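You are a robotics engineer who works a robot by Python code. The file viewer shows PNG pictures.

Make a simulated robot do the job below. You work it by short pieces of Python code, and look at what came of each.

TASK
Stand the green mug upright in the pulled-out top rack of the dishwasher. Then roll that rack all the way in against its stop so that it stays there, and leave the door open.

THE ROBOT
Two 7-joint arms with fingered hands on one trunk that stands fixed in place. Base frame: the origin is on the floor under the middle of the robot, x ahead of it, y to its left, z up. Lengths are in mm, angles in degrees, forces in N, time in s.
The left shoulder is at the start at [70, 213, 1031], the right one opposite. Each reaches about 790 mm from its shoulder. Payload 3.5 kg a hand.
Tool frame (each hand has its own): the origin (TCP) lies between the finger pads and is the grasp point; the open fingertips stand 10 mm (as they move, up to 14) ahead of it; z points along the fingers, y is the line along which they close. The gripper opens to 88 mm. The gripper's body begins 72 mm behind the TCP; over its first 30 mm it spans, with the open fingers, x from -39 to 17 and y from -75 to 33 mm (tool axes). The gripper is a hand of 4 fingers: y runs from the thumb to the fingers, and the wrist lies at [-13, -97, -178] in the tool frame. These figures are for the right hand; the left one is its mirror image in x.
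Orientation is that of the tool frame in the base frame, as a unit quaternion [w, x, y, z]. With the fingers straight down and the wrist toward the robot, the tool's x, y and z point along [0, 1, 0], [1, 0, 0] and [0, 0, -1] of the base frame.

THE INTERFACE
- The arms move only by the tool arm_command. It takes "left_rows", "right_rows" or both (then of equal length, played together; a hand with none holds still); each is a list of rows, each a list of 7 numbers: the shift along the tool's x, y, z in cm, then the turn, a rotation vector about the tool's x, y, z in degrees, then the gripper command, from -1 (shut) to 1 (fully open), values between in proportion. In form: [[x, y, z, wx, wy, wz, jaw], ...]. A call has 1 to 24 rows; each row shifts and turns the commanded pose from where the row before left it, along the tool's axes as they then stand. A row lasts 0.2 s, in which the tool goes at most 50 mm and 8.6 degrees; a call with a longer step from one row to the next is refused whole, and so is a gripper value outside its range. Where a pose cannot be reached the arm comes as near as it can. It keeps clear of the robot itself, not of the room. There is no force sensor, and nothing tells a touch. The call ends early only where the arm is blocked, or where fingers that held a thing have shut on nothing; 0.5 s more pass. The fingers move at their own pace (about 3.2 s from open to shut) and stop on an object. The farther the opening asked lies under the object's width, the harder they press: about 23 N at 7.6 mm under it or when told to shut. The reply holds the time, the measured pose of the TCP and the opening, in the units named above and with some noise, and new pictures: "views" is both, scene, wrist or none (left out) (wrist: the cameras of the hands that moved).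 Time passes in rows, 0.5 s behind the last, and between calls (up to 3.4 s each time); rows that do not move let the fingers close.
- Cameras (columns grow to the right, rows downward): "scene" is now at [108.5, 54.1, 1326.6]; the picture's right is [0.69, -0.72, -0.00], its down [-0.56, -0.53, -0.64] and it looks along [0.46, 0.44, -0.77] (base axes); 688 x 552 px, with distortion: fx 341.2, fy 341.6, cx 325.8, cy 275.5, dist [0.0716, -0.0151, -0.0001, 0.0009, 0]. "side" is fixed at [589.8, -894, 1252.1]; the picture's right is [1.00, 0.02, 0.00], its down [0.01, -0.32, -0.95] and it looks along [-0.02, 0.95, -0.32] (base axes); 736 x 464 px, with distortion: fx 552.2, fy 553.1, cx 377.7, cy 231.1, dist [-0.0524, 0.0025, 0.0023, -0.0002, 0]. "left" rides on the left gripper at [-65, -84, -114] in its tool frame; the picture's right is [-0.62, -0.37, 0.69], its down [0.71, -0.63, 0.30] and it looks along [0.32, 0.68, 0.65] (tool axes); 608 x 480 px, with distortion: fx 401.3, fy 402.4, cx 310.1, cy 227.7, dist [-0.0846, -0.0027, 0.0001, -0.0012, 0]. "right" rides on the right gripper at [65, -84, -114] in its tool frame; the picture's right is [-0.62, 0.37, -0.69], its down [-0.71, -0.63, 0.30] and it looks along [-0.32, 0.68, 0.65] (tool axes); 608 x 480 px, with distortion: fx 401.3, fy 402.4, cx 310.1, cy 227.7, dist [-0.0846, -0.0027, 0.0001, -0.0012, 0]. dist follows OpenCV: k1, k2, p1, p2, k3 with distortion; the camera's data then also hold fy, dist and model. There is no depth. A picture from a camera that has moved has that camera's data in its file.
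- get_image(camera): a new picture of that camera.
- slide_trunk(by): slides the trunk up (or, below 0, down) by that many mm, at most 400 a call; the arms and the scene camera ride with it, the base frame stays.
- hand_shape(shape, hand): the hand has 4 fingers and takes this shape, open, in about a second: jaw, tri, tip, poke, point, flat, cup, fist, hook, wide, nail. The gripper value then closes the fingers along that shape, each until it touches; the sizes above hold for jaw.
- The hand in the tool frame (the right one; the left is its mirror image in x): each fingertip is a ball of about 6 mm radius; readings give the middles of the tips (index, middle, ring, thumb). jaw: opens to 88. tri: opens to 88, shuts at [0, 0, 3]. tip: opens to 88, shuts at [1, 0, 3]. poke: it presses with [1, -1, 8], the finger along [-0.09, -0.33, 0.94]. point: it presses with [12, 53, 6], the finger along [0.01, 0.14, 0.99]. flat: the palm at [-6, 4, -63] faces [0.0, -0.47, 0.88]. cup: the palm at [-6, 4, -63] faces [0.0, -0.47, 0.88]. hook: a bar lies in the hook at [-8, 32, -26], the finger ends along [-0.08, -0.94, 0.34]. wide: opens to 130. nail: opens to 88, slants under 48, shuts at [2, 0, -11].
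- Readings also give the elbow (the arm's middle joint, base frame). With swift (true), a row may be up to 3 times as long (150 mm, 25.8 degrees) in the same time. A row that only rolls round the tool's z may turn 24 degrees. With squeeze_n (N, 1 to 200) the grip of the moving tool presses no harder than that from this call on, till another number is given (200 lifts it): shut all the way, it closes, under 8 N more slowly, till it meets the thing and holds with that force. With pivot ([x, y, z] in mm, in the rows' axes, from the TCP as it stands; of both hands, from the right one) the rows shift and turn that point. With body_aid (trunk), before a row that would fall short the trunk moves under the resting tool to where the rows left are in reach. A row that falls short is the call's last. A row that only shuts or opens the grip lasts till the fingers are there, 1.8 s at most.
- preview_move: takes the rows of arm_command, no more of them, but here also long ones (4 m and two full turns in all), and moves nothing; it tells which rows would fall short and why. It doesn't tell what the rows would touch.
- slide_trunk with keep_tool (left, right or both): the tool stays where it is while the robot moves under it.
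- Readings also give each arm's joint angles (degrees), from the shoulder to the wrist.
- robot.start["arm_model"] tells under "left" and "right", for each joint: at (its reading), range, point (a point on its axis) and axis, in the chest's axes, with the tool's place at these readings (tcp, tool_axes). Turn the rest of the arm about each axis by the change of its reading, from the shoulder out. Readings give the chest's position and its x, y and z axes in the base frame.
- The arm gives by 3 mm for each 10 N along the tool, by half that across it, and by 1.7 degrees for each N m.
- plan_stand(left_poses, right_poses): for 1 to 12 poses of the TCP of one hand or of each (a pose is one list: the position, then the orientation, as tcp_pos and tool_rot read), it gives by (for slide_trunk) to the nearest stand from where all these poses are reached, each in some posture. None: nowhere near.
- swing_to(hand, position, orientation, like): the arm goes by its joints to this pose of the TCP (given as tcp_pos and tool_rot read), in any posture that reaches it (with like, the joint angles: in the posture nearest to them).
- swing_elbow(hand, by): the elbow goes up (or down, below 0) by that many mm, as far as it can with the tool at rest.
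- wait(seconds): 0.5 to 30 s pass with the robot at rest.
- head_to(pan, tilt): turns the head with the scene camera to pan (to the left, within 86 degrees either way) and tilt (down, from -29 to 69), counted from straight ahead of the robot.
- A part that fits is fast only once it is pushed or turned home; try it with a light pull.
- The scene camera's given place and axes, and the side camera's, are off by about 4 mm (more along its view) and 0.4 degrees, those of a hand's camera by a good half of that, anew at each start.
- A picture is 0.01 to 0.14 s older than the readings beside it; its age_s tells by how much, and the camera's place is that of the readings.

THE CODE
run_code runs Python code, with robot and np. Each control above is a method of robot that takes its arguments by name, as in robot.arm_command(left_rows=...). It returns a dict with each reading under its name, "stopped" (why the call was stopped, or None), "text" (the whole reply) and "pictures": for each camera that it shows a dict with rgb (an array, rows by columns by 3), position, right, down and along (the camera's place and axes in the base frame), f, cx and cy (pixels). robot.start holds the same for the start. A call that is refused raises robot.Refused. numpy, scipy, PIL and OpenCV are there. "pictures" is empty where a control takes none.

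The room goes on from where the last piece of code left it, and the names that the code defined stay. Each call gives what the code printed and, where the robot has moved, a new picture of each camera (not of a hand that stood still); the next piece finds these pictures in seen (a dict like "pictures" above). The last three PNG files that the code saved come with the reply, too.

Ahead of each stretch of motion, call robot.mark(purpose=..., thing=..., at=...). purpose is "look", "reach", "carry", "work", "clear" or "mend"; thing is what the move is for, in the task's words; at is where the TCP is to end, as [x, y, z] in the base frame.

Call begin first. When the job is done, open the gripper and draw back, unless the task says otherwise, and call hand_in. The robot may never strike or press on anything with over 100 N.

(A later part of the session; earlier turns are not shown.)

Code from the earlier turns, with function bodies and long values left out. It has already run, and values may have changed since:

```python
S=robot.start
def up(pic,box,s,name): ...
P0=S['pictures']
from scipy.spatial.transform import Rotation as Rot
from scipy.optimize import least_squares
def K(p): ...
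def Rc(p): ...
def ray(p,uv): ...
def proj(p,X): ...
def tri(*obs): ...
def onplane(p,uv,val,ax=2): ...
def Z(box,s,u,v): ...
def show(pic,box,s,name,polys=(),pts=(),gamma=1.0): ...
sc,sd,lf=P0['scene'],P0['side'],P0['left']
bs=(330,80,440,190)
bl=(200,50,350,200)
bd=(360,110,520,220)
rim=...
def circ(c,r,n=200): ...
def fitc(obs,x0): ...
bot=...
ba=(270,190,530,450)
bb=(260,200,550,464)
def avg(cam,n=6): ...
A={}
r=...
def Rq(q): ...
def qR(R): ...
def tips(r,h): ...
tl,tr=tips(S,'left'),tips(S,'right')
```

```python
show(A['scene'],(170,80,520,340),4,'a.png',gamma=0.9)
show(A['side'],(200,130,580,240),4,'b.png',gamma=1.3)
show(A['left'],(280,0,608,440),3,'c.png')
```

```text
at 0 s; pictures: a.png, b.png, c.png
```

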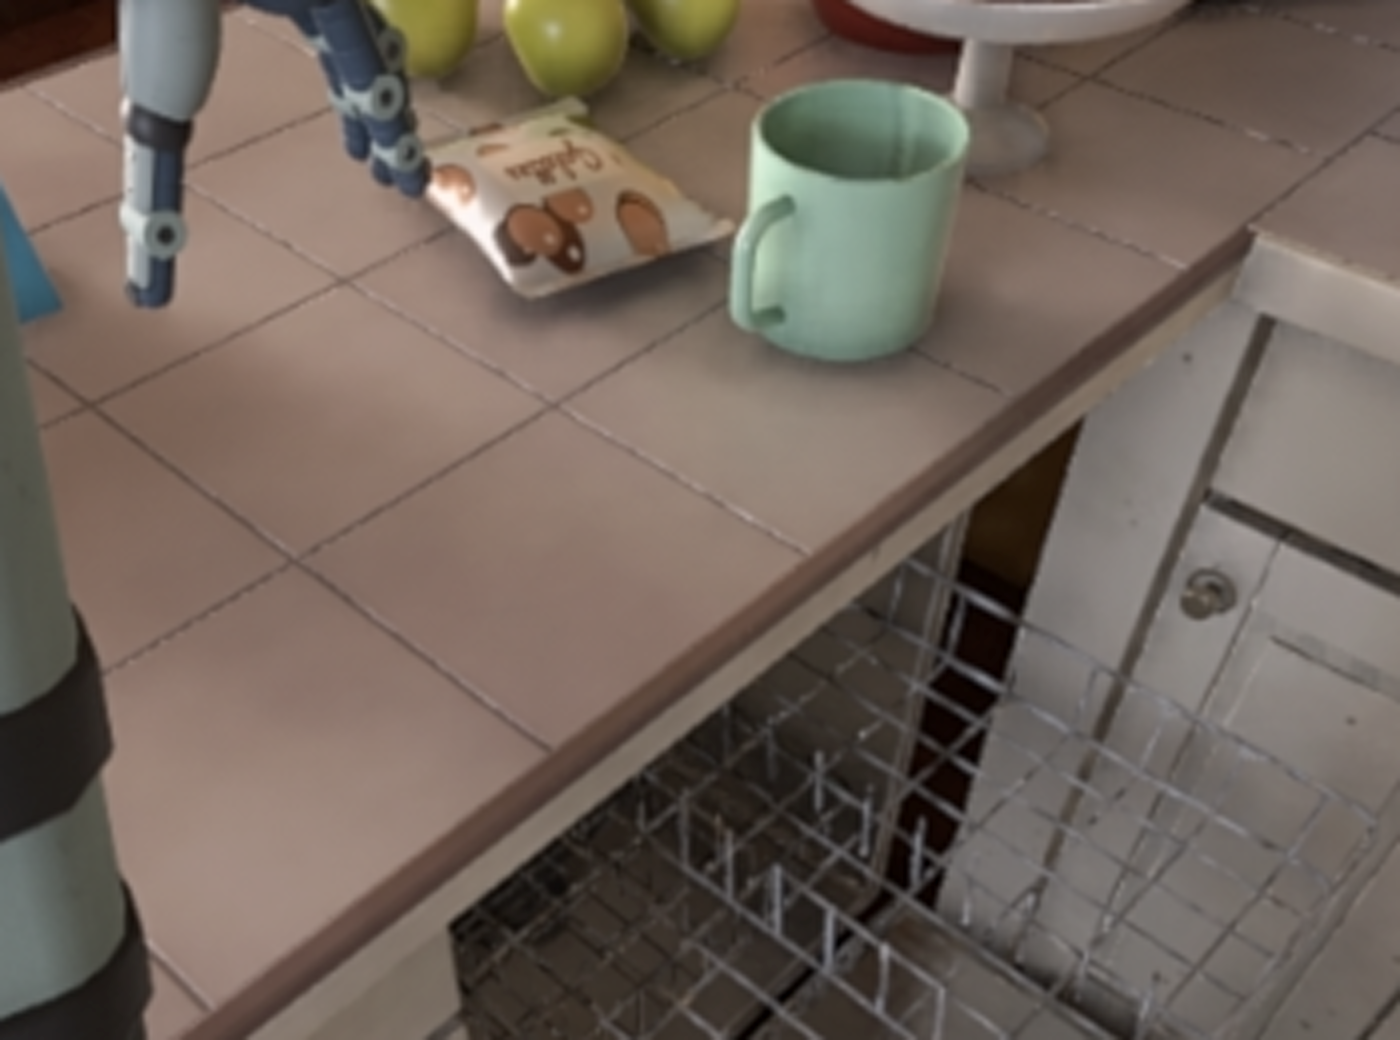

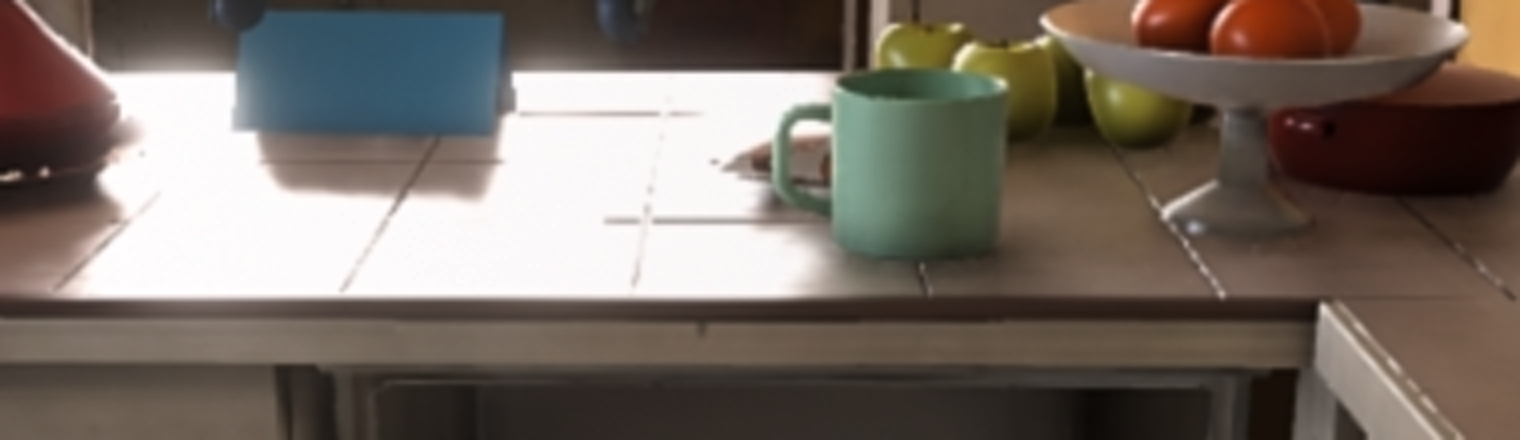

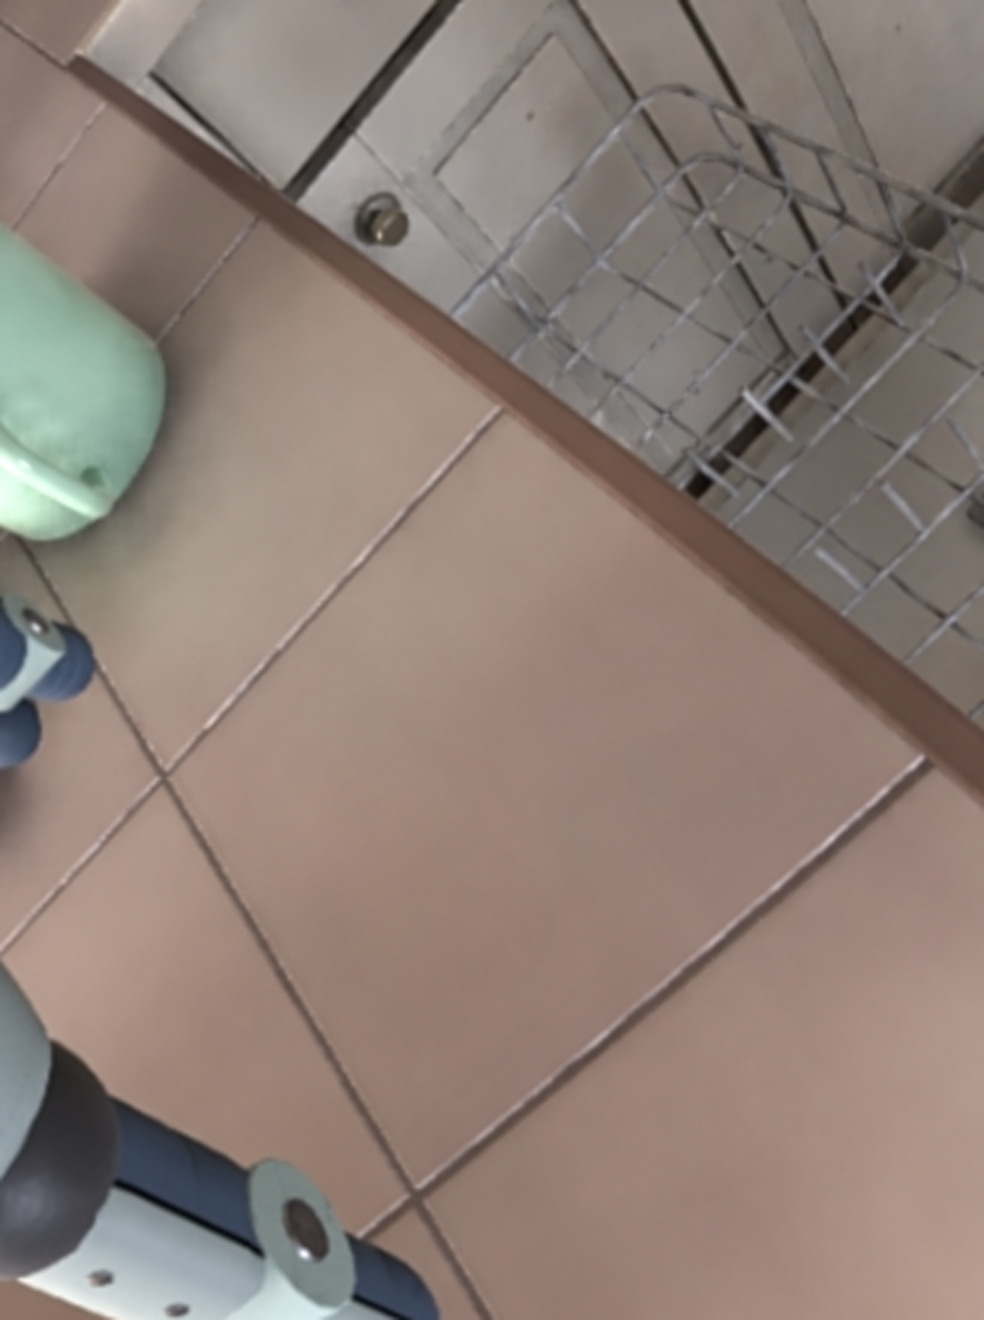

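```python
a=lambda u,v:Z((170,80),4,u,v); b=lambda u,v:Z((200,130),4,u,v); c=lambda u,v:Z((280,0),3,u,v)
a5=lambda u,v:Z((270,190),5,u,v); b5=lambda u,v:Z((260,200),5,u,v); c5=lambda u,v:Z((380,0),5,u,v)
a6=lambda u,v:Z((140,0),6,u,v); b6=lambda u,v:Z((200,0),6,u,v); c2=lambda u,v:Z((0,0),2,u,v)
OBS={
't1':dict(scene=a(553,405),side=b(647,220),left=c(164,777)),
't2':dict(scene=a(294,561),left=c(414,1195)),
't3':dict(scene=a(93,405),side=b(420,161),left=c2(354,853)) ,
'e1':dict(scene=a(810,553),side=b(634,294),left=c(502,409)),
'e2':dict(scene=a(553,750),side=b(342,292),left=c(926,760)),
'e3':dict(scene=a(1008,396),side=b(929,296),left=c(259,217)),
'e4':dict(scene=a(1186,268),side=b(1223,297),left=c(104,104)),
'mark':dict(scene=a(874,555),side=b(702,330)),
'spot':dict(scene=a5(1188,351),left=c5(383,193)),
'pc':dict(scene=a5(1090,247),left=c5(226,290)),
'knob':dict(scene=a5(994,203),left=c5(153,378),side=b5(1338,590)),
'ht':dict(scene=Z(bs,8,292,410),left=Z(bl,6,438,520),side=Z(bd,6,290,288)),
'hb':dict(scene=Z(bs,8,278,630),left=Z(bl,6,660,653),side=Z(bd,6,290,432)),
'tine1':dict(scene=a5(945,668),left=c5(937,440),side=b5(812,848)),
'thj':dict(scene=a6(428,832),side=b6(347,619),left=c2(764,820)),
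'ij1':dict(scene=a6(759,625),side=b6(553,581),left=c2(524,394)),
'ij2':dict(scene=a6(791,709),side=b6(576,633),left=c2(584,413)),
'flt':dict(scene=a5(655,1197),side=b5(95,900)),
}
OBS['t3'].pop('left')
for k,o in OBS.items(): print(k,tri(*[(A[cn],uv) for cn,uv in o.items()]))
KN=[('scene',tl[0],a6(799,752)),('scene',tl[1],a6(760,738)),('scene',tl[2],a6(718,702)),('scene',tl[3],a6(413,915)),
('side',tl[0],b6(592,667)),('side',tl[3],b6(341,665)),('side',tr[1],b6(935,812)),('side',tr[3],b6(362,795)),
('left',tl[0],c2(598,441)),('left',tl[1],c2(563,487)),('left',tl[2],c2(517,521))]
def corr(p,x):
    q=dict(p);R=Rot.from_rotvec(np.radians(x[3:])).as_matrix()
    M=R.T@Rc(p)
    q['position']=p['position']+Rc(p).T@x[:3]
    q['right'],q['down'],q['along']=M
    return q
cams=['scene','side','left'];names=list(OBS)
X0=np.array([tri(*[(A[cn],uv) for cn,uv in OBS[k].items()])[0] for k in names])
def res(x,verbose=False):
    C={cn:corr(A[cn],x[6*i:6*i+6]) for i,cn in enumerate(cams)}
    X=x[18:].reshape(-1,3);o=[]
    for i,cn in enumerate(cams):
        s=.6 if cn=='left' else 1
        o+=list(x[6*i:6*i+3]/(np.array([3,3,6])*s))+list(x[6*i+3:6*i+6]/(.35*s))
    for k,P in zip(names,X):
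        for cn,uv in OBS[k].items():
            e=proj(C[cn],P)[0]-uv;o+=list(e/.5)
            if verbose:print(k,cn,P.round(1),e.round(1))
    for cn,P,uv in KN:
        e=proj(C[cn],P)[0]-uv;o+=list(e/(3 if cn=='left' else 1.2))
        if verbose:print(cn,e.round(1))
    z=X[:7,2];o+=list((z-z.mean())/.7)
    return np.array(o)
r=least_squares(res,np.r_[np.zeros(18),X0.ravel()],loss='soft_l1')
res(r.x,True);CX={cn:r.x[6*i:6*i+6] for i,cn in enumerate(cams)};print(CX)
C={cn:corr(A[cn],CX[cn]) for cn in cams}
print(fitc([(C[k],v) for k,v in rim.items()],[695,460,1000,54]))
print(fitc([(C[k],v) for k,v in bot.items()],[695,460,905,50]))
```

```text
t1 (array([522.6, 512.6, 897.7]), [5.4, 2.0, 4.1])
t2 (array([358.7, 523.9, 880.8]), [3.6, 3.6])
t3 (array([350.7, 665.5, 904.5]), [0.2, 0.2])
e1 (array([523.3, 338.5, 897.7]), [3.9, 1.7, 3.2])
e2 (array([352.5, 338.3, 897.8]), [4.9, 1.9, 4.4])
e3 (array([693.5, 339.9, 897.7]), [1.9, 0.8, 1.3])
e4 (array([864.8, 339.1, 898. ]), [4.6, 1.5, 3.7])
mark (array([561.6, 322.4, 881.7]), [0.9, 0.9])
spot (array([963.8, 146.4, 573.5]), [0.0, 0.0])
pc (array([969.5, 221.2, 602.5]), [0.7, 0.7])
knob (array([922.3, 272. , 640.6]), [3.0, 2.7, 1.0])
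ht (array([641.3, 460.4, 980.5]), [5.2, 3.9, 1.8])
hb (array([642.5, 460.1, 919.4]), [5.4, 4.1, 2.0])
tine1 (array([666.8, 136.3, 584.6]), [3.0, 2.7, 1.5])
thj (array([ 285.4,  418.4, 1119.2]), [6.0, 2.1, 4.7])
ij1 (array([ 368.4,  413.1, 1134. ]), [5.2, 2.4, 4.1])
ij2 (array([ 375.8,  414.9, 1113.6]), [4.7, 2.2, 3.5])
flt (array([363.7,  90.4, 586.3]), [1.3, 1.3])
t1 scene [524.  515.1 900.5] [0.1 0.1]
t1 side [524.  515.1 900.5] [-0.2  0.1]
t1 left [524.  515.1 900.5] [-0.1 -0. ]
t2 scene [353.3 514.6 900.5] [ 0.4 -0.2]
t2 left [353.3 514.6 900.5] [0.  0.2]
t3 scene [353.4 687.  900.9] [-0.2  0.4]
t3 side [353.4 687.  900.9] [1.  0.2]
e1 scene [524.6 341.7 900.4] [-0.5  0.5]
e1 side [524.6 341.7 900.4] [-0. -0.]
e1 left [524.6 341.7 900.4] [-0.2 -0.3]
e2 scene [353.7 341.4 900.5] [-0.6  0.1]
e2 side [353.7 341.4 900.5] [-0.   0.1]
e2 left [353.7 341.4 900.5] [-0.  -0.2]
e3 scene [695.8 341.9 900.5] [1.6 0.5]
e3 side [695.8 341.9 900.5] [-0.3 -0.2]
e3 left [695.8 341.9 900.5] [-0.3  0.2]
e4 scene [868.2 343.1 900.4] [-0.6 -0.2]
e4 side [868.2 343.1 900.4] [ 0.1 -0. ]
e4 left [868.2 343.1 900.4] [ 0.1 -0.3]
mark scene [564.6 330.2 882.2] [-0.  0.]
mark side [564.6 330.2 882.2] [ 0. -0.]
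spot scene [955.7 151.9 586.4] [ 0. -0.]
spot left [955.7 151.9 586.4] [0. 0.]
pc scene [959.6 225.5 616. ] [-0.2  0.4]
pc left [959.6 225.5 616. ] [-0.2 -0.2]
knob scene [926.6 276.  642. ] [0.2 0.2]
knob left [926.6 276.  642. ] [0.2 0.3]
knob side [926.6 276.  642. ] [ 0.3 -0.6]
ht scene [643.2 463.2 983.5] [ 0.4 -0.5]
ht left [643.2 463.2 983.5] [0.1 0.2]
ht side [643.2 463.2 983.5] [-0.2  0.1]
hb scene [644.7 463.5 922. ] [-0.1 -0.3]
hb left [644.7 463.5 922. ] [ 0.1 -0. ]
hb side [644.7 463.5 922. ] [-0.   0.2]
tine1 scene [670.2 139.8 585.5] [ 0.1 -0.2]
tine1 left [670.2 139.8 585.5] [0.1 0.1]
tine1 side [670.2 139.8 585.5] [ 0.1 -0. ]
thj scene [ 286.5  419.6 1122.7] [-0.2  0. ]
thj side [ 286.5  419.6 1122.7] [ 0.3 -0.1]
thj left [ 286.5  419.6 1122.7] [ 0. -0.]
ij1 scene [ 368.7  414.6 1137.3] [-0.1  0.1]
ij1 side [ 368.7  414.6 1137.3] [0.1 0. ]
ij1 left [ 368.7  414.6 1137.3] [-0. -0.]
ij2 scene [ 375.7  416.  1117.3] [0.3 0. ]
ij2 side [ 375.7  416.  1117.3] [-0.3 -0.1]
ij2 left [ 375.7  416.  1117.3] [-0.   0.1]
flt scene [364.2  96.3 583.9] [ 0.1 -0.6]
flt side [364.2  96.3 583.9] [-0.6  0.2]
scene [-0.5 -0.1]
scene [ 0.7 -0.4]
scene [ 0.6 -0.7]
scene [-1.1 -0.3]
side [ 0.1 -0.1]
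side [ 0.7 -0.2]
side [0.  0.5]
side [ 0.3 -1.1]
left [0.3 2.1]
left [ 1.8 -1.6]
left [ 1.5 -0.2]
{'scene': array([-3.45915419, -1.62954695, -5.27422475,  0.32698795, -0.14752294,
        0.06098242]), 'side': array([-0.07189086, -3.6719783 , -2.86222055, -0.07944048,  0.11724453,
       -0.01559002]), 'left': array([-0.3362523 , -2.93797158,  3.97301597, -0.04640443, -0.10197421,
       -0.16737446])}
(array([ 697.6,  462.4, 1001.7,   54.4]), array([0.3, 0.1, 0.3, 0.3, 0.3, 0.6, 0.6, 0.1, 0.2, 0.6, 0.4, 0.2, 0.2,
       0.3, 0.2, 0.3, 0.1, 0.1, 0.2, 0.6]))
(array([697.9, 463. , 902.3,  52.2]), array([0. , 0.2, 0.1, 0.2, 0.2, 0. , 0.2, 0.1, 0.3, 0. , 0.2]))
at 0 s; pictures: none, as the robot has not moved
```

```python
cs,cd,cl=C['scene'],C['side'],C['left']
print('tine base',tri((cs,a5(928,748)),(cl,c5(1005,545))))
print('FR top',tri((cs,a5(1217,480)),(cl,c5(610,147)),(cd,b5(1315,895))))
print('FR bot',tri((cs,a5(1160,556)),(cl,c5(675,260)),(cd,b5(1303,1045))))
print('FL bot',tri((cs,a5(618,1243)),(cd,b5(105,1050))))
for zz in [510]:
  print('wires front',[onplane(cd,b5(u,v),zz) for u,v in [(160,1045),(260,1050),(370,1050),(477,1050),(580,1052),(683,1055),(788,1055),(892,1055),(1000,1055),(1105,1057),(1210,1055)]])
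  print('cross',[onplane(cd,b5(640,v),zz) for v in [575,618,672,728,792,859,933,1014,1057]])
  print('left posts',[onplane(cs,a5(u,v),zz) for u,v in [(186,848),(270,918),(360,1003),(457,1097),(562,1197)]])
  print('tines1',[onplane(cs,a5(u,v),zz) for u,v in [(357,533),(412,573),(472,617),(535,665),(600,712),(668,765),(743,815),(820,870)]])
print('top rail L',[onplane(cs,a5(u,v),584) for u,v in [(183,785),(370,945),(578,1140)]])
print('top rail F',[onplane(cs,a5(u,v),584) for u,v in [(720,1140),(880,935),(1010,765),(1150,590)]],[onplane(cd,b5(u,v),584) for u,v in [(200,905),(700,909),(1200,914)]])
print('top rail back',[onplane(cd,b5(u,v),584) for u,v in [(300,455),(1050,459)]])
print('opening right edge', [onplane(cs,a5(u,v),y,1) for u,v in [(688,105),(597,545)] for y in (360,380,400)],[onplane(cd,b5(1210,140),y,1) for y in (360,380,400)])
print('opening LR corner',tri((cs,a5(592,565)),(cd,b5(1128,1205))))
print('opening TL',[onplane(cd,b5(175,132),y,1) for y in (360,380,400)])
print('counter under',onplane(cd,b5(600,108),330,1))
print('bowl',fitc([(cs,[(365,57),(425,91),(486,62),(460,41)]),(cd,[b(1040,20),b(1469,38),b(1260,60)]),(cl,[c2(435,1),c2(290,305),c2(272,255)])],[870,520,1030,130]))
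```

```text
tine base (array([677.2, 130.4, 502.6]), [3.2, 3.2])
FR top (array([875.6,  97.9, 587.8]), [0.8, 3.5, 4.3])
FR bot (array([877.5,  99. , 512.5]), [1.2, 4.0, 4.0])
FL bot (array([363.6, 100.9, 505. ]), [0.5, 0.5])
wires front [array([388.7,  98.8, 510. ]), array([432.3,  96.4, 510. ]), array([479.7,  97.4, 510. ]), array([525.7,  98.3, 510. ]), array([570.1,  97.7, 510. ]), array([614.3,  96.4, 510. ]), array([659.4,  97. , 510. ]), array([704. ,  97.6, 510. ]), array([750.5,  98.1, 510. ]), array([795.5,  97.2, 510. ]), array([841. ,  98.9, 510. ])]
cross [array([596.2, 537. , 510. ]), array([596.1, 485.4, 510. ]), array([596.1, 424.9, 510. ]), array([596. , 366.6, 510. ]), array([596., 305., 510.]), array([595.9, 245.5, 510. ]), array([595.9, 185.2, 510. ]), array([595.9, 124.7, 510. ]), array([595.8,  94.7, 510. ])]
left posts [array([358.1, 373. , 510. ]), array([361.2, 315.2, 510. ]), array([360.8, 253.7, 510. ]), array([359.7, 191.4, 510. ]), array([359.3, 129.6, 510. ])]
tines1 [array([569.2, 445.2, 510. ]), array([570. , 402.5, 510. ]), array([570.8, 357.5, 510. ]), array([570.6, 311.7, 510. ]), array([571.7, 267.4, 510. ]), array([570.9, 221.9, 510. ]), array([574.1, 177. , 510. ]), array([575.5, 131.9, 510. ])]
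top rail L [array([357. , 369.1, 584. ]), array([360.5, 250.3, 584. ]), array([358.8, 131.7, 584. ])]
top rail F [array([400.3,  89.6, 584. ]), array([524.9,  89. , 584. ]), array([643.4,  90.1, 584. ]), array([785.6,  89.9, 584. ])] [array([410.3,  94.4, 584. ]), array([620.5,  95.6, 584. ]), array([830. ,  94.4, 584. ])]
top rail back [array([401.4, 538. , 584. ]), array([829.6, 540.1, 584. ])]
opening right edge [array([693., 360., 808.]), array([731.6, 380. , 773.6]), array([770.2, 400. , 739.2]), array([706.2, 360. , 443.2]), array([745.7, 380. , 385. ]), array([785.2, 400. , 326.7])] [array([867. , 360. , 836.5]), array([871.4, 380. , 829.8]), array([875.8, 400. , 823.1])]
opening LR corner (array([891.6, 454.3, 137.2]), [1.9, 1.9])
opening TL [array([370.1, 360. , 837.3]), array([366.6, 380. , 830.6]), array([363.1, 400. , 823.9])]
counter under [574.9 330.  860.2]
bowl (array([ 912.3,  522. , 1025.8,  138.3]), array([1.1, 5.7, 0.7, 3. , 0.5, 0. , 2.6, 1.8, 1.2, 3.6]))
at 0 s; pictures: none, as the robot has not moved
```

```python
def rackmodel(dy=0,zf=506,zt=586,y0=95,y1=541,x0=358,x1=876):
    L=[]
    def line(p,q): return np.linspace(p,q,12)
    def rect(z): return np.vstack([line([x0,y0+dy,z],[x1,y0+dy,z]),line([x1,y0+dy,z],[x1,y1+dy,z]),line([x1,y1+dy,z],[x0,y1+dy,z]),line([x0,y1+dy,z],[x0,y0+dy,z])])
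    return [rect(zt),rect(zf)]
M=rackmodel()+[circ([479,221,508],53)]
show(cs,(250,190,530,470),4,'a.png',polys=M,gamma=.65)
show(cd,(230,190,560,464),4,'b.png',polys=M,gamma=.6)
show(cl,(380,0,608,260),4,'c.png',polys=M,gamma=.8)
print('left knob',tri((cs,a5(68,872)),(cd,(261,301))))
print('door hinge left corner',tri((cs,a5(143,1030)),(cd,b5(185,1228))))
print('door hinge right corner',tri((cs,a5(612,572)),(cd,b5(1170,1232))))
```

```text
left knob (array([276. , 352. , 640.5]), [1.2, 1.2])
door hinge left corner (array([343.2, 431.2, 141.1]), [14.9, 14.9])
door hinge right corner (array([913.1, 445.1, 121.3]), [2.5, 2.5])
at 0 s; pictures: a.png, b.png, c.png
```

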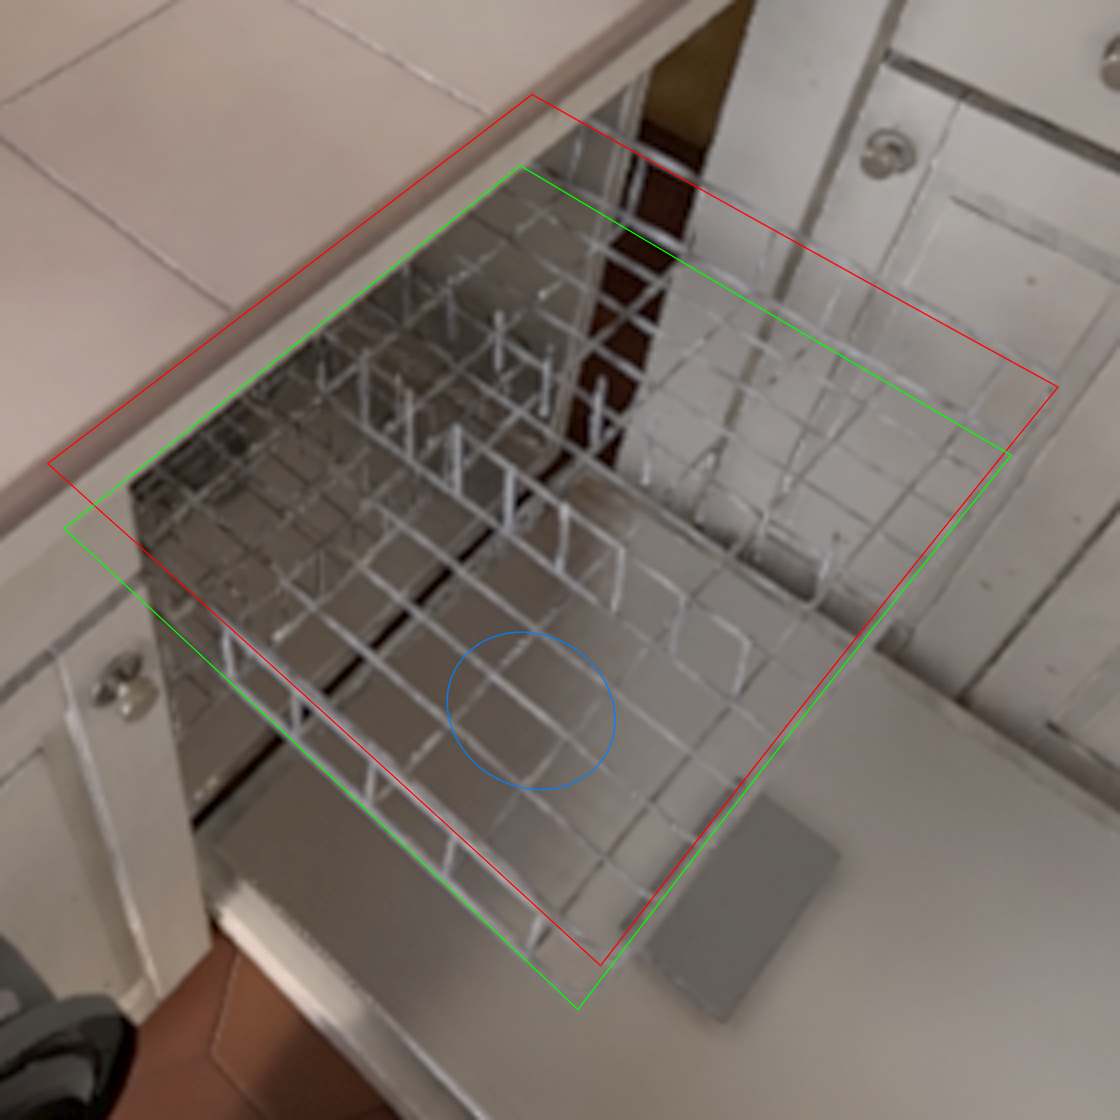

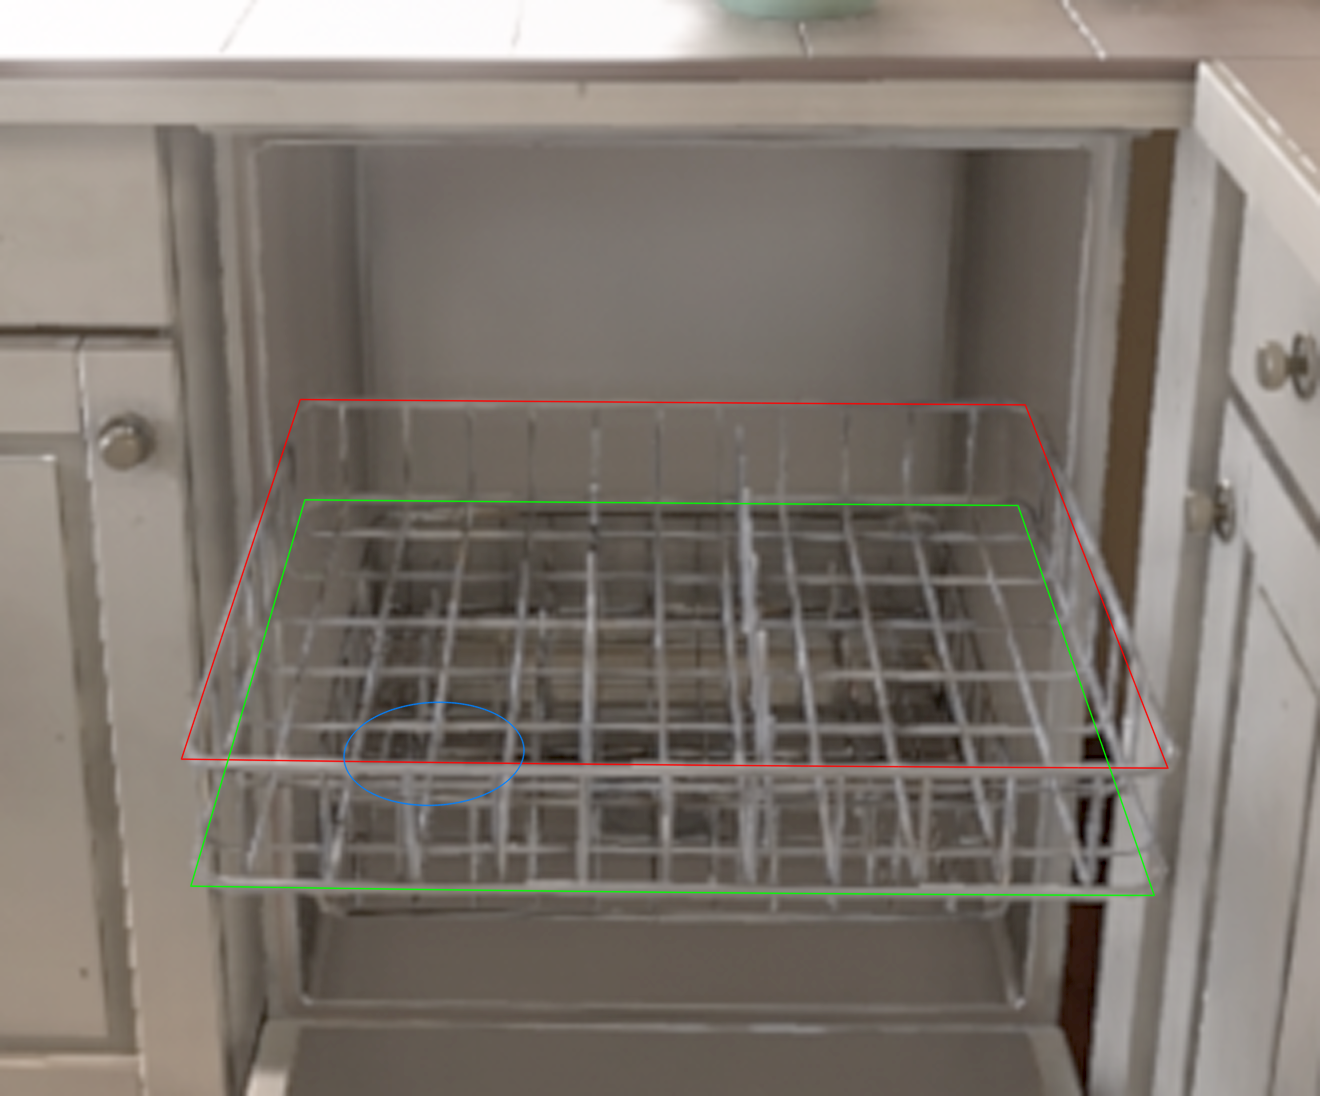

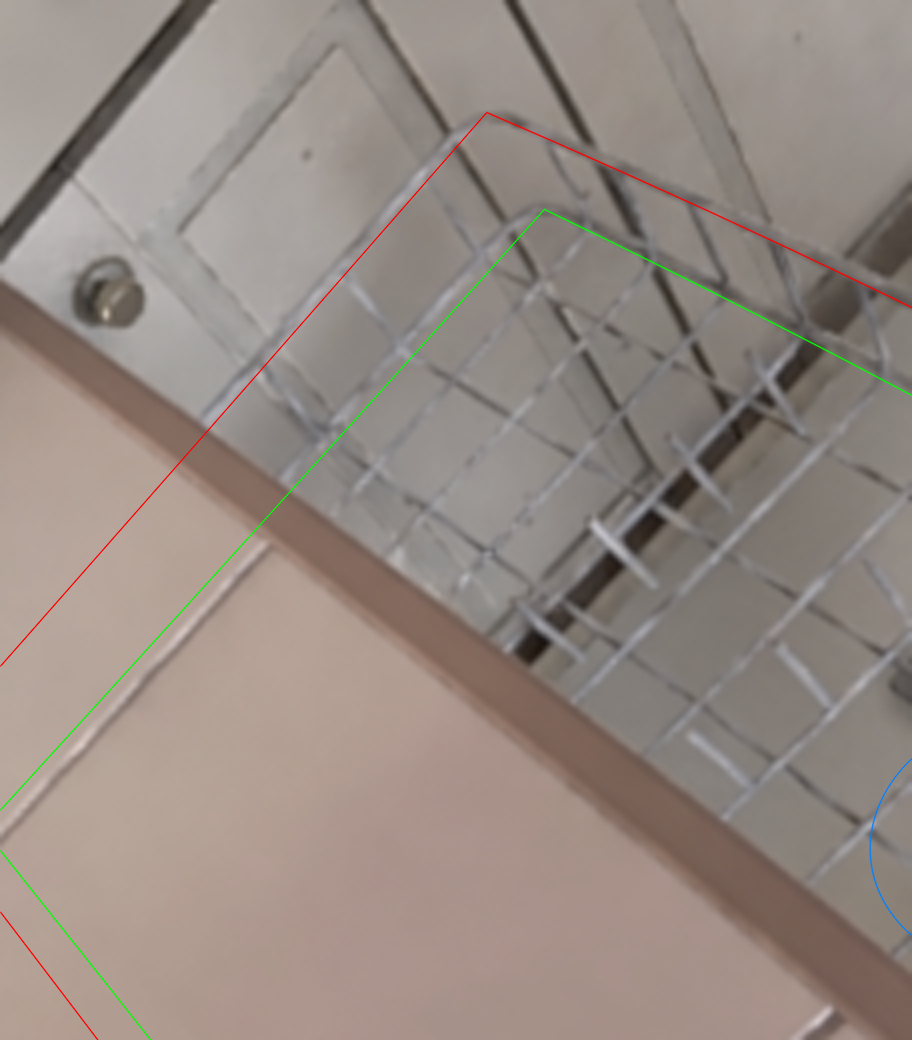

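```python
AM=S['arm_model']['left']
def fk(q,chest=None,axes=None):
    chest=np.array(S['chest position'] if chest is None else chest,float);Rch=np.array(S['chest axes'] if axes is None else axes).T
    R=np.eye(3);t=np.zeros(3);pts=[]
    for i in range(7):
        p=np.array(AM['point'][i]);ax=np.array(AM['axis'][i]);ax=ax/np.linalg.norm(ax)
        pts.append(R@p+t)
        Ri=Rot.from_rotvec(ax*np.radians(q[i]-AM['at'][i])).as_matrix()
        t=t+R@(p-Ri@p);R=R@Ri
    return chest+Rch@(R@np.array(AM['tcp'])+t),Rch@R@np.array(AM['tool_axes']).T,chest+np.array(pts)@Rch.T
RNG=np.array(AM['range'])
def ik(p,R,q0,chest=None,w=0.02,elbow=None):
    q0=np.clip(q0,RNG[:,0]+.01,RNG[:,1]-.01)
    def f(q):
        P,Rr,pts=fk(q,chest)
        o=np.r_[P-p,200*Rot.from_matrix(Rr@R.T).as_rotvec(),w*(q-q0)]
        if elbow is not None:o=np.r_[o,.03*(pts[3]-elbow)]
        return o
    r=least_squares(f,q0,bounds=(RNG[:,0],RNG[:,1]));return r.x,np.linalg.norm(r.fun[:6])
def ori(head,tilt,roll=0):
    R0=np.array([[0,1,0],[1,0,0],[0,0,-1.]]).T
    return Rot.from_euler('z',head,degrees=True).as_matrix()@Rot.from_euler('x',roll,degrees=True).as_matrix()@Rot.from_euler('y',-tilt,degrees=True).as_matrix()@R0
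def rows_from(p0,R0,poses):
    rows=[];p=np.array(p0,float);R=R0
    for P,Rn,g in poses:
        d=R.T@(np.array(P)-p)/10;w=np.degrees(Rot.from_matrix(R.T@Rn).as_rotvec())
        rows.append([*map(float,d),*map(float,w),float(g)]);p=np.array(P,float);R=Rn
    return rows
def slerp(R0,R1,s): return R0@Rot.from_rotvec(s*Rot.from_matrix(R0.T@R1).as_rotvec()).as_matrix()
def ease(s): return s*s*(3-2*s)
def lin(p0,R0,g0,p1,R1,g1,n,e=ease):
    return [(np.array(p0)+(np.array(p1)-p0)*e(s),slerp(R0,R1,e(s)),g0+(g1-g0)*s) for s in np.arange(1,n+1)/n]
mug=np.array([697.7,462.6]);q0=np.array(S['left_joint angles'])
p0=np.array(S['left_tcp_pos']);R0=Rq(S['left_tool_rot'])
np.set_printoptions(suppress=True,precision=1,linewidth=160)
for h in (40,50,-40):
    u=np.array([np.cos(np.radians(h)),np.sin(np.radians(h))]);Rg=ori(h,20)
    q=q0
    for P in ([*(mug-51*u),1040],[*(mug-51*u),958],[*(np.array([480,221])-51*u),990],[*(np.array([480,221])-51*u),780],[*(np.array([480,221])-51*u),567]):
        q,e=ik(np.array(P),Rg,q);pts=fk(q)[2];print(h,np.array(P),round(e,1),q,'el',pts[3],'wr',pts[5])
h=45;u=np.array([np.cos(np.radians(h)),np.sin(np.radians(h))]);Rg=ori(h,20)
r=robot.preview_move(left_rows=rows_from(p0,R0,lin(p0,R0,1,[*(mug-51*u),1040],Rg,0,12)));print(r)
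```

```text
40 [ 658.6  429.8 1040. ] 0.0 [130.9 -13.  -54.   73.7 -21.1 -15.   46. ] el [ 302.2  168.8 1210.1] wr [ 534.2  341.9 1173.9]
40 [658.6 429.8 958. ] 0.0 [123.9 -14.7 -51.6  80.3 -16.1  -4.5  48.1] el [ 321.5  159.6 1178.8] wr [ 534.2  341.9 1091.9]
40 [440.9 188.2 990. ] 0.0 [170.   -4.7  38.4 132.1  59.2 -10.1  52. ] el [ 143.   170.2 1315.3] wr [ 316.6  100.3 1123.9]
40 [440.9 188.2 780. ] 0.0 [127.6 -23.   28.1 129.5  66.5  14.8  86. ] el [ 296.4   84.6 1173.5] wr [316.5 100.3 914. ]
40 [440.9 188.2 567. ] 0.0 [ 79.6 -23.   11.3  90.4  73.3  27.6  83.9] el [329.8  91.9 954.3] wr [316.5 100.3 701. ]
50 [ 664.9  423.5 1040. ] 0.0 [127.2 -15.3 -55.2  68.  -16.4 -25.4  55.6] el [ 311.5  157.3 1193.9] wr [ 557.7  315.3 1173.9]
50 [664.9 423.5 958. ] 0.0 [120.3 -17.5 -53.2  74.8 -11.5 -15.6  58.5] el [ 327.6  145.5 1161.6] wr [ 557.7  315.3 1091.9]
50 [447.2 181.9 990. ] 0.0 [170.  -15.2  34.2 124.6  55.4 -21.   57.2] el [ 142.1  119.7 1303.3] wr [ 340.    73.7 1123.9]
50 [447.2 181.9 780. ] 0.0 [126.5 -23.   30.1 121.5  68.5   2.8  85.3] el [ 298.5   83.8 1169.2] wr [340.   73.7 914. ]
50 [447.2 181.9 567. ] 0.0 [ 79.  -23.   14.7  82.2  75.   17.5  81.7] el [328.4  90.3 952.2] wr [340.   73.7 701. ]
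-40 [ 658.6  495.4 1040. ] 30.4 [111.9  41.8  41.7  11.3  -0.1 -76.4 -73.9] el [ 294.   394.8 1097.9] wr [ 517.5  576.2 1164.4]
-40 [658.6 495.4 958. ] 21.1 [101.9  43.1  48.4  11.2   0.  -74.  -79.9] el [ 299.2  398.3 1059.8] wr [ 527.6  583.4 1088.5]
-40 [440.9 253.8 990. ] 0.0 [136.6  85.6  74.4 125.   54.5 -15.  -75.8] el [ 110.4  504.5 1062.4] wr [ 332.8  361.1 1123.9]
-40 [440.9 253.8 780. ] 0.0 [ 110.1   88.8   49.5  124.7   16.2    1.2 -102.5] el [ 103.   507.  1023.1] wr [332.7 361.1 914. ]
-40 [440.9 253.8 567. ] 0.0 [  63.    61.1   50.2   91.6  -28.5   -2.9 -108.9] el [206.2 459.9 940.9] wr [332.7 361.  701. ]
{'stopped': None, 'text': 'every row is in reach\nleft fingertips at the last pose, as now bent (base frame): [[698.0, 456.0, 1057.0], [689.0, 467.0, 1056.0], [678.0, 476.0, 1059.0], [628.0, 394.0, 1024.0]]', 'every row is in reach': '', 'left fingertips at the last pose, as now bent (base frame)': [[698.0, 456.0, 1057.0], [689.0, 467.0, 1056.0], [678.0, 476.0, 1059.0], [628.0, 394.0, 1024.0]], 'pictures': {}}
at 0 s; pictures: scene, side
```

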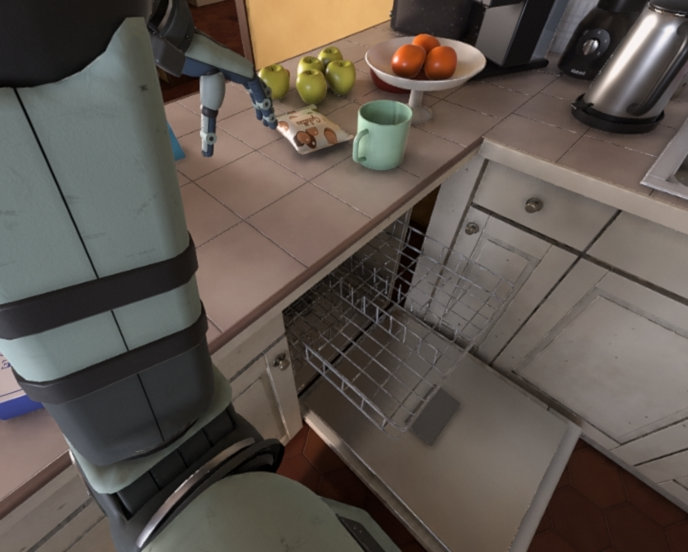

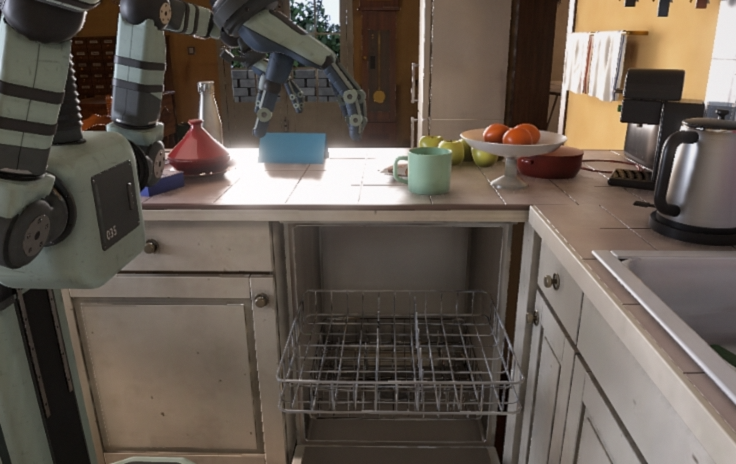

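```python
def st(r):
    global cur
    cur=r
    R=Rq(r['left_tool_rot'])
    print('t',r['t'],'stopped',r['stopped'],'tcp',r['left_tcp_pos'],'head/tilt',round(np.degrees(np.arctan2(-R[0,0],R[1,0])),1),round(np.degrees(np.arctan2(R[2,1],-R[2,2])),1),'w',r['left_grip_width'])
    print(' q',r['left_joint angles'],'el',r['left_elbow'],'chest',r['chest position']);print(' tips',r['left_fingertips'])
def pose(r=None):
    r=r or cur;return np.array(r['left_tcp_pos'],float),Rq(r['left_tool_rot'])
Rg=ori(45,20);u=np.array([.7071,.7071,0]);lat=Rg[:,0]
Pg=np.array([*mug,960])-51.5*u-5*lat
Ppre=Pg+[0,0,78]
print(Pg)
robot.mark(purpose='reach',thing='green mug',at=[float(v) for v in Pg])
r=robot.arm_command(left_rows=rows_from(p0,R0,lin(p0,R0,1,Ppre,Rg,0,13)));st(r)
```

```text
[664.8 422.6 960. ]
t 3.7 stopped None tcp [663.7, 422.6, 1040.5] head/tilt 44.9 20.1 w 43.6
 q [128.1, -16.0, -58.0, 71.5, -21.9, -19.1, 53.8] el [308.1, 153.8, 1194.4] chest [4.0, -0.6, 1030.2]
 tips [[-5.5, 28.3, 4.3], [9.3, 27.7, 2.9], [22.5, 28.8, -0.7], [-0.5, -27.8, 3.3]]
at 4 s; pictures: scene, left, side
```

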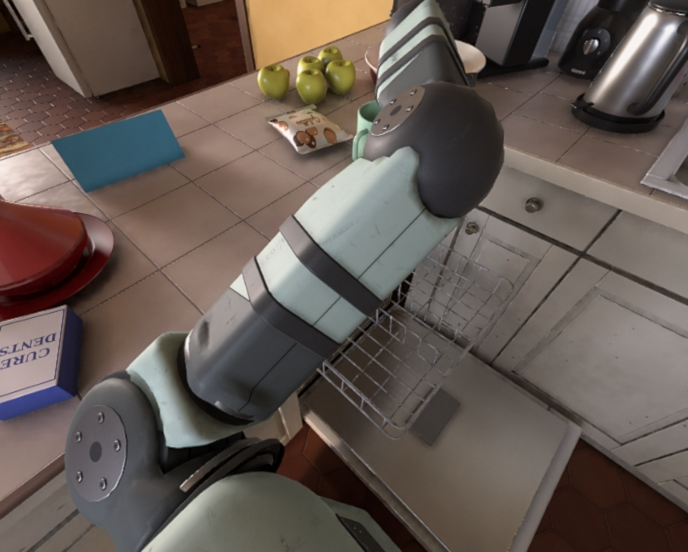

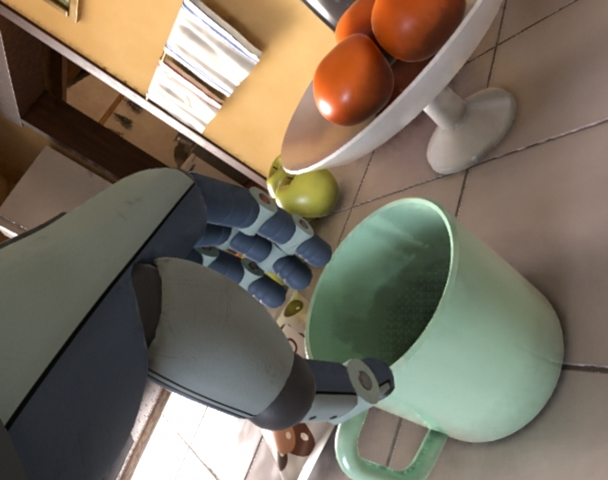

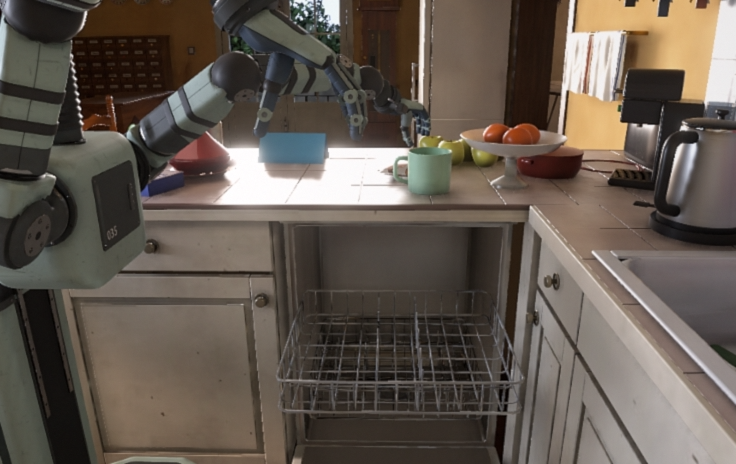

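```python
def cc(n,p=None): return corr(p if p is not None else seen[n],CX[n])
L1=cc('left')
show(L1,(200,140,608,480),3,'a.png',polys=[circ([*mug,1001.7],54),circ([*mug,902],52)],pts=list(tips(cur,'left')))
show(cc('side'),(350,70,500,220),6,'b.png',polys=[circ([*mug,1001.7],54)],pts=list(tips(cur,'left')),gamma=.6)
print(fk(cur['left_joint angles'],cur['chest position'],cur['chest axes'])[0])
```

```text
[ 663.5  421.7 1041.6]
at 4 s; pictures: a.png, b.png
```

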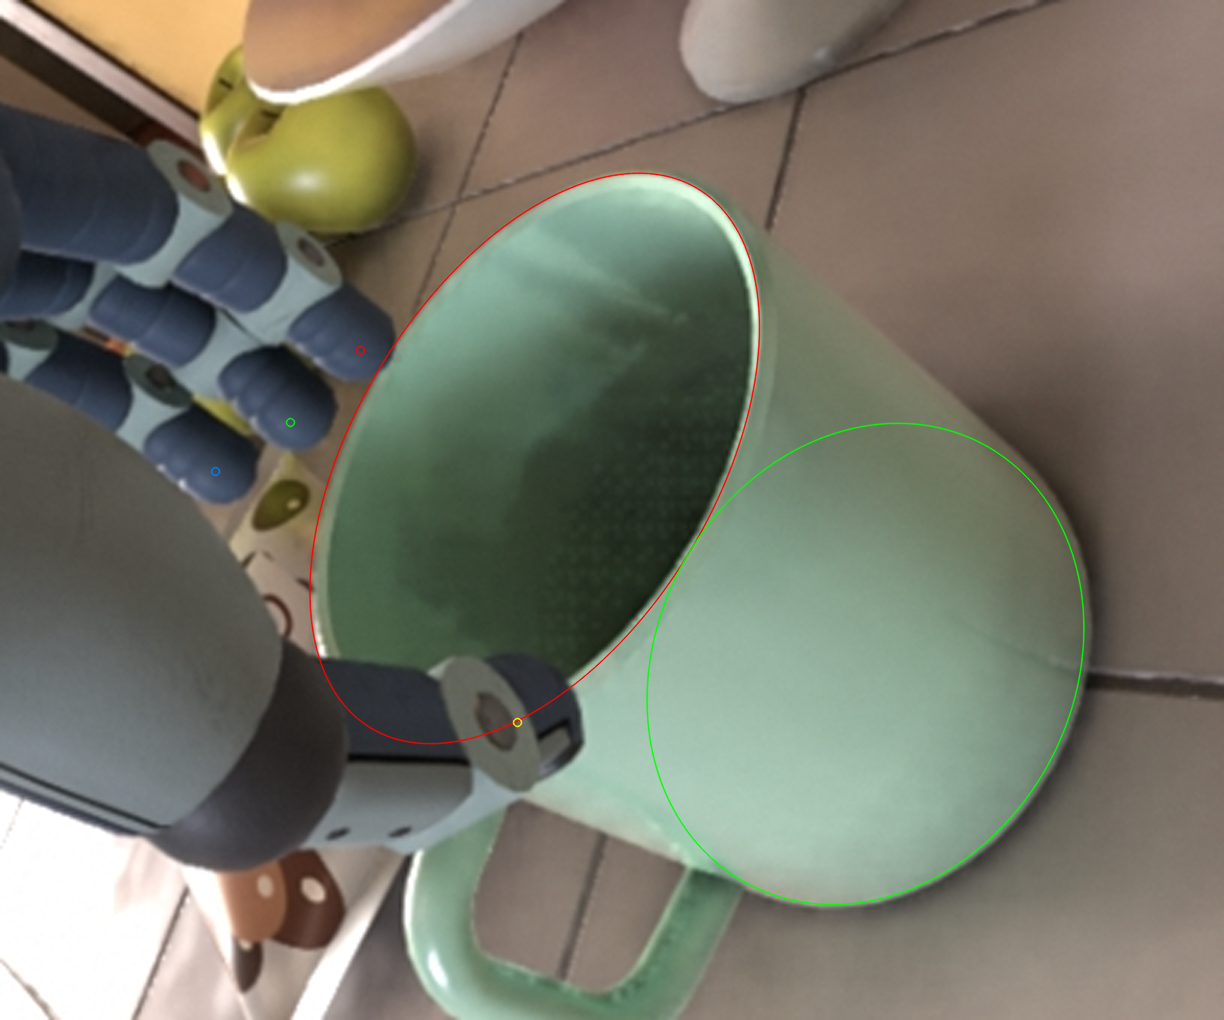

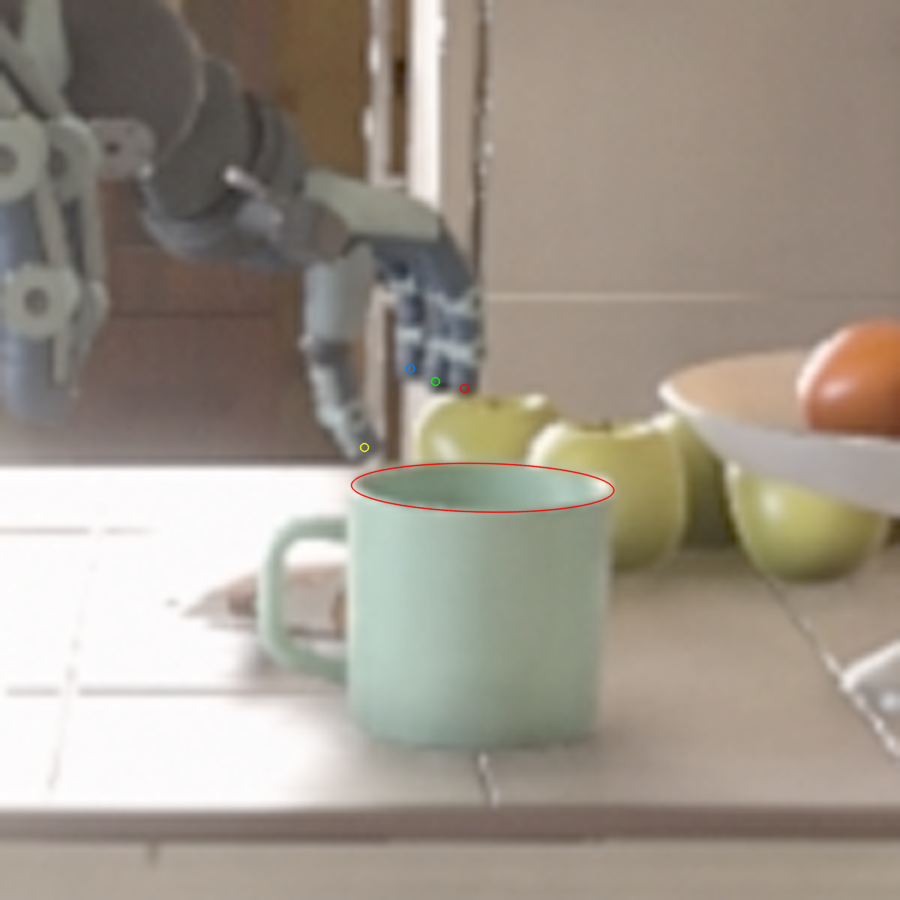

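```python
p,R=pose()
rows=rows_from(p,R,lin(p,R,0,Pg,Rg,0,6))+[[0,0,0,0,0,0,-1]]
r=robot.arm_command(left_rows=rows);st(r)
```

```text
t 8.3 stopped None tcp [665.0, 423.8, 959.3] head/tilt 45.0 19.7 w 0.1
 q [121.5, -17.5, -54.9, 77.9, -16.1, -9.7, 55.5] el [324.2, 149.3, 1168.5] chest [4.4, -0.3, 1030.2]
 tips [[-5.7, 3.7, 2.9], [8.8, 4.4, 1.7], [23.0, 6.3, 0.2], [0.6, -9.3, 3.4]]
at 8 s; pictures: scene, left, side
```

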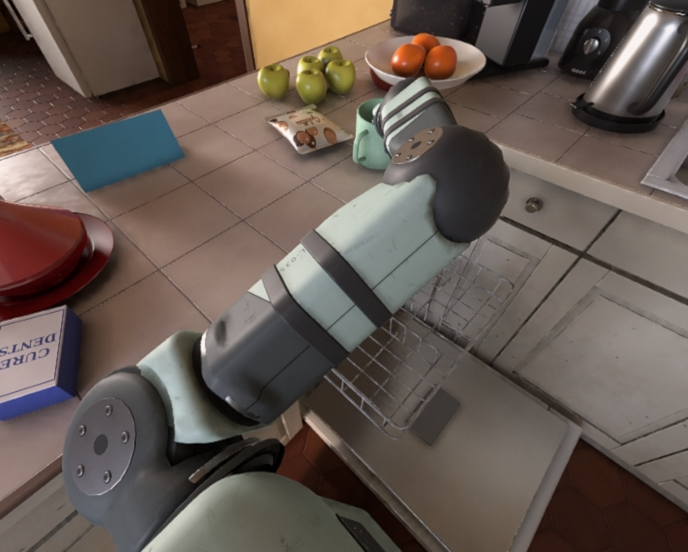

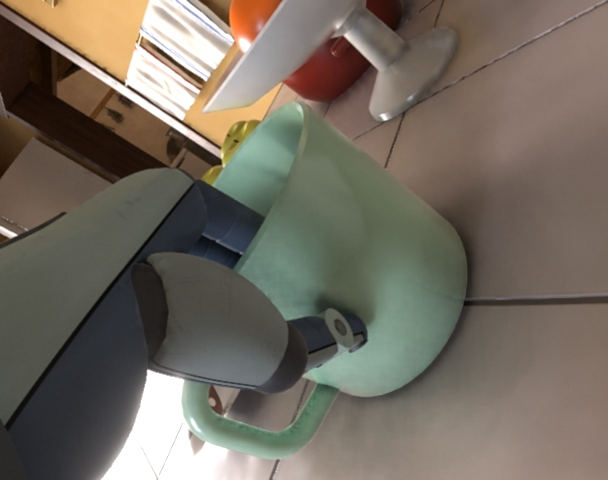

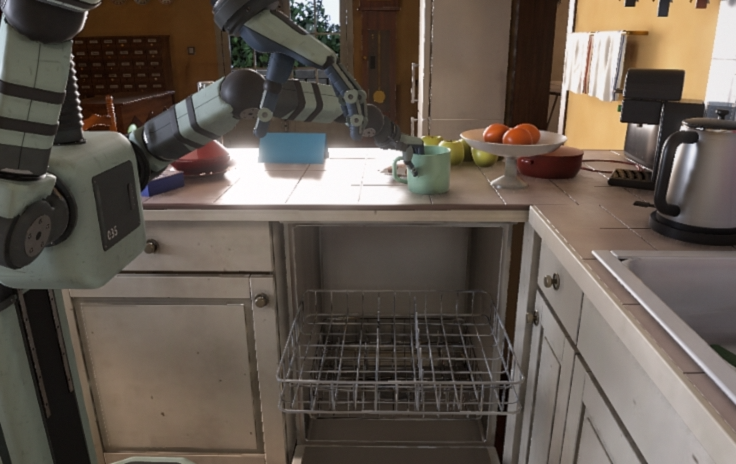

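```python
G0=cc('left');Gcur=cur
Pplace=np.array([480,221,0])+(Pg-[*mug,0])+[0,0,509-900.5]
print(Pplace)
robot.mark(purpose='carry',thing='green mug',at=[float(v) for v in Pplace])
p,R=pose()
r=robot.arm_command(left_rows=rows_from(p,R,lin(p,R,-1,p+[0,0,40],R,-1,5)));st(r)
L2=cc('left')
show(G0,(160,70,500,480),3,'a.png',polys=[circ([*mug,1001.7],54),circ([*mug,902],52)])
d=pose()[0]-p
show(L2,(160,70,500,480),3,'b.png',polys=[circ([*mug,1001.7],54)+d,circ([*mug,902],52)+d])
show(cc('side'),(350,70,500,220),6,'c.png',polys=[circ([*mug,1001.7],54)+d,circ([*mug,902],52)+d],gamma=.7)
```

```text
[447.1 181.  568.5]
t 10.3 stopped None tcp [666.2, 422.6, 998.6] head/tilt 44.8 19.8 w 0.1
 q [124.4, -17.5, -57.6, 75.4, -20.1, -13.9, 55.4] el [314.5, 147.3, 1178.2] chest [3.5, 1.0, 1032.7]
 tips [[-5.7, 3.7, 2.9], [9.2, 2.9, 2.3], [23.0, 6.3, 0.2], [0.6, -9.3, 3.4]]
at 10 s; pictures: scene, left, side, a.png, b.png, c.png
```

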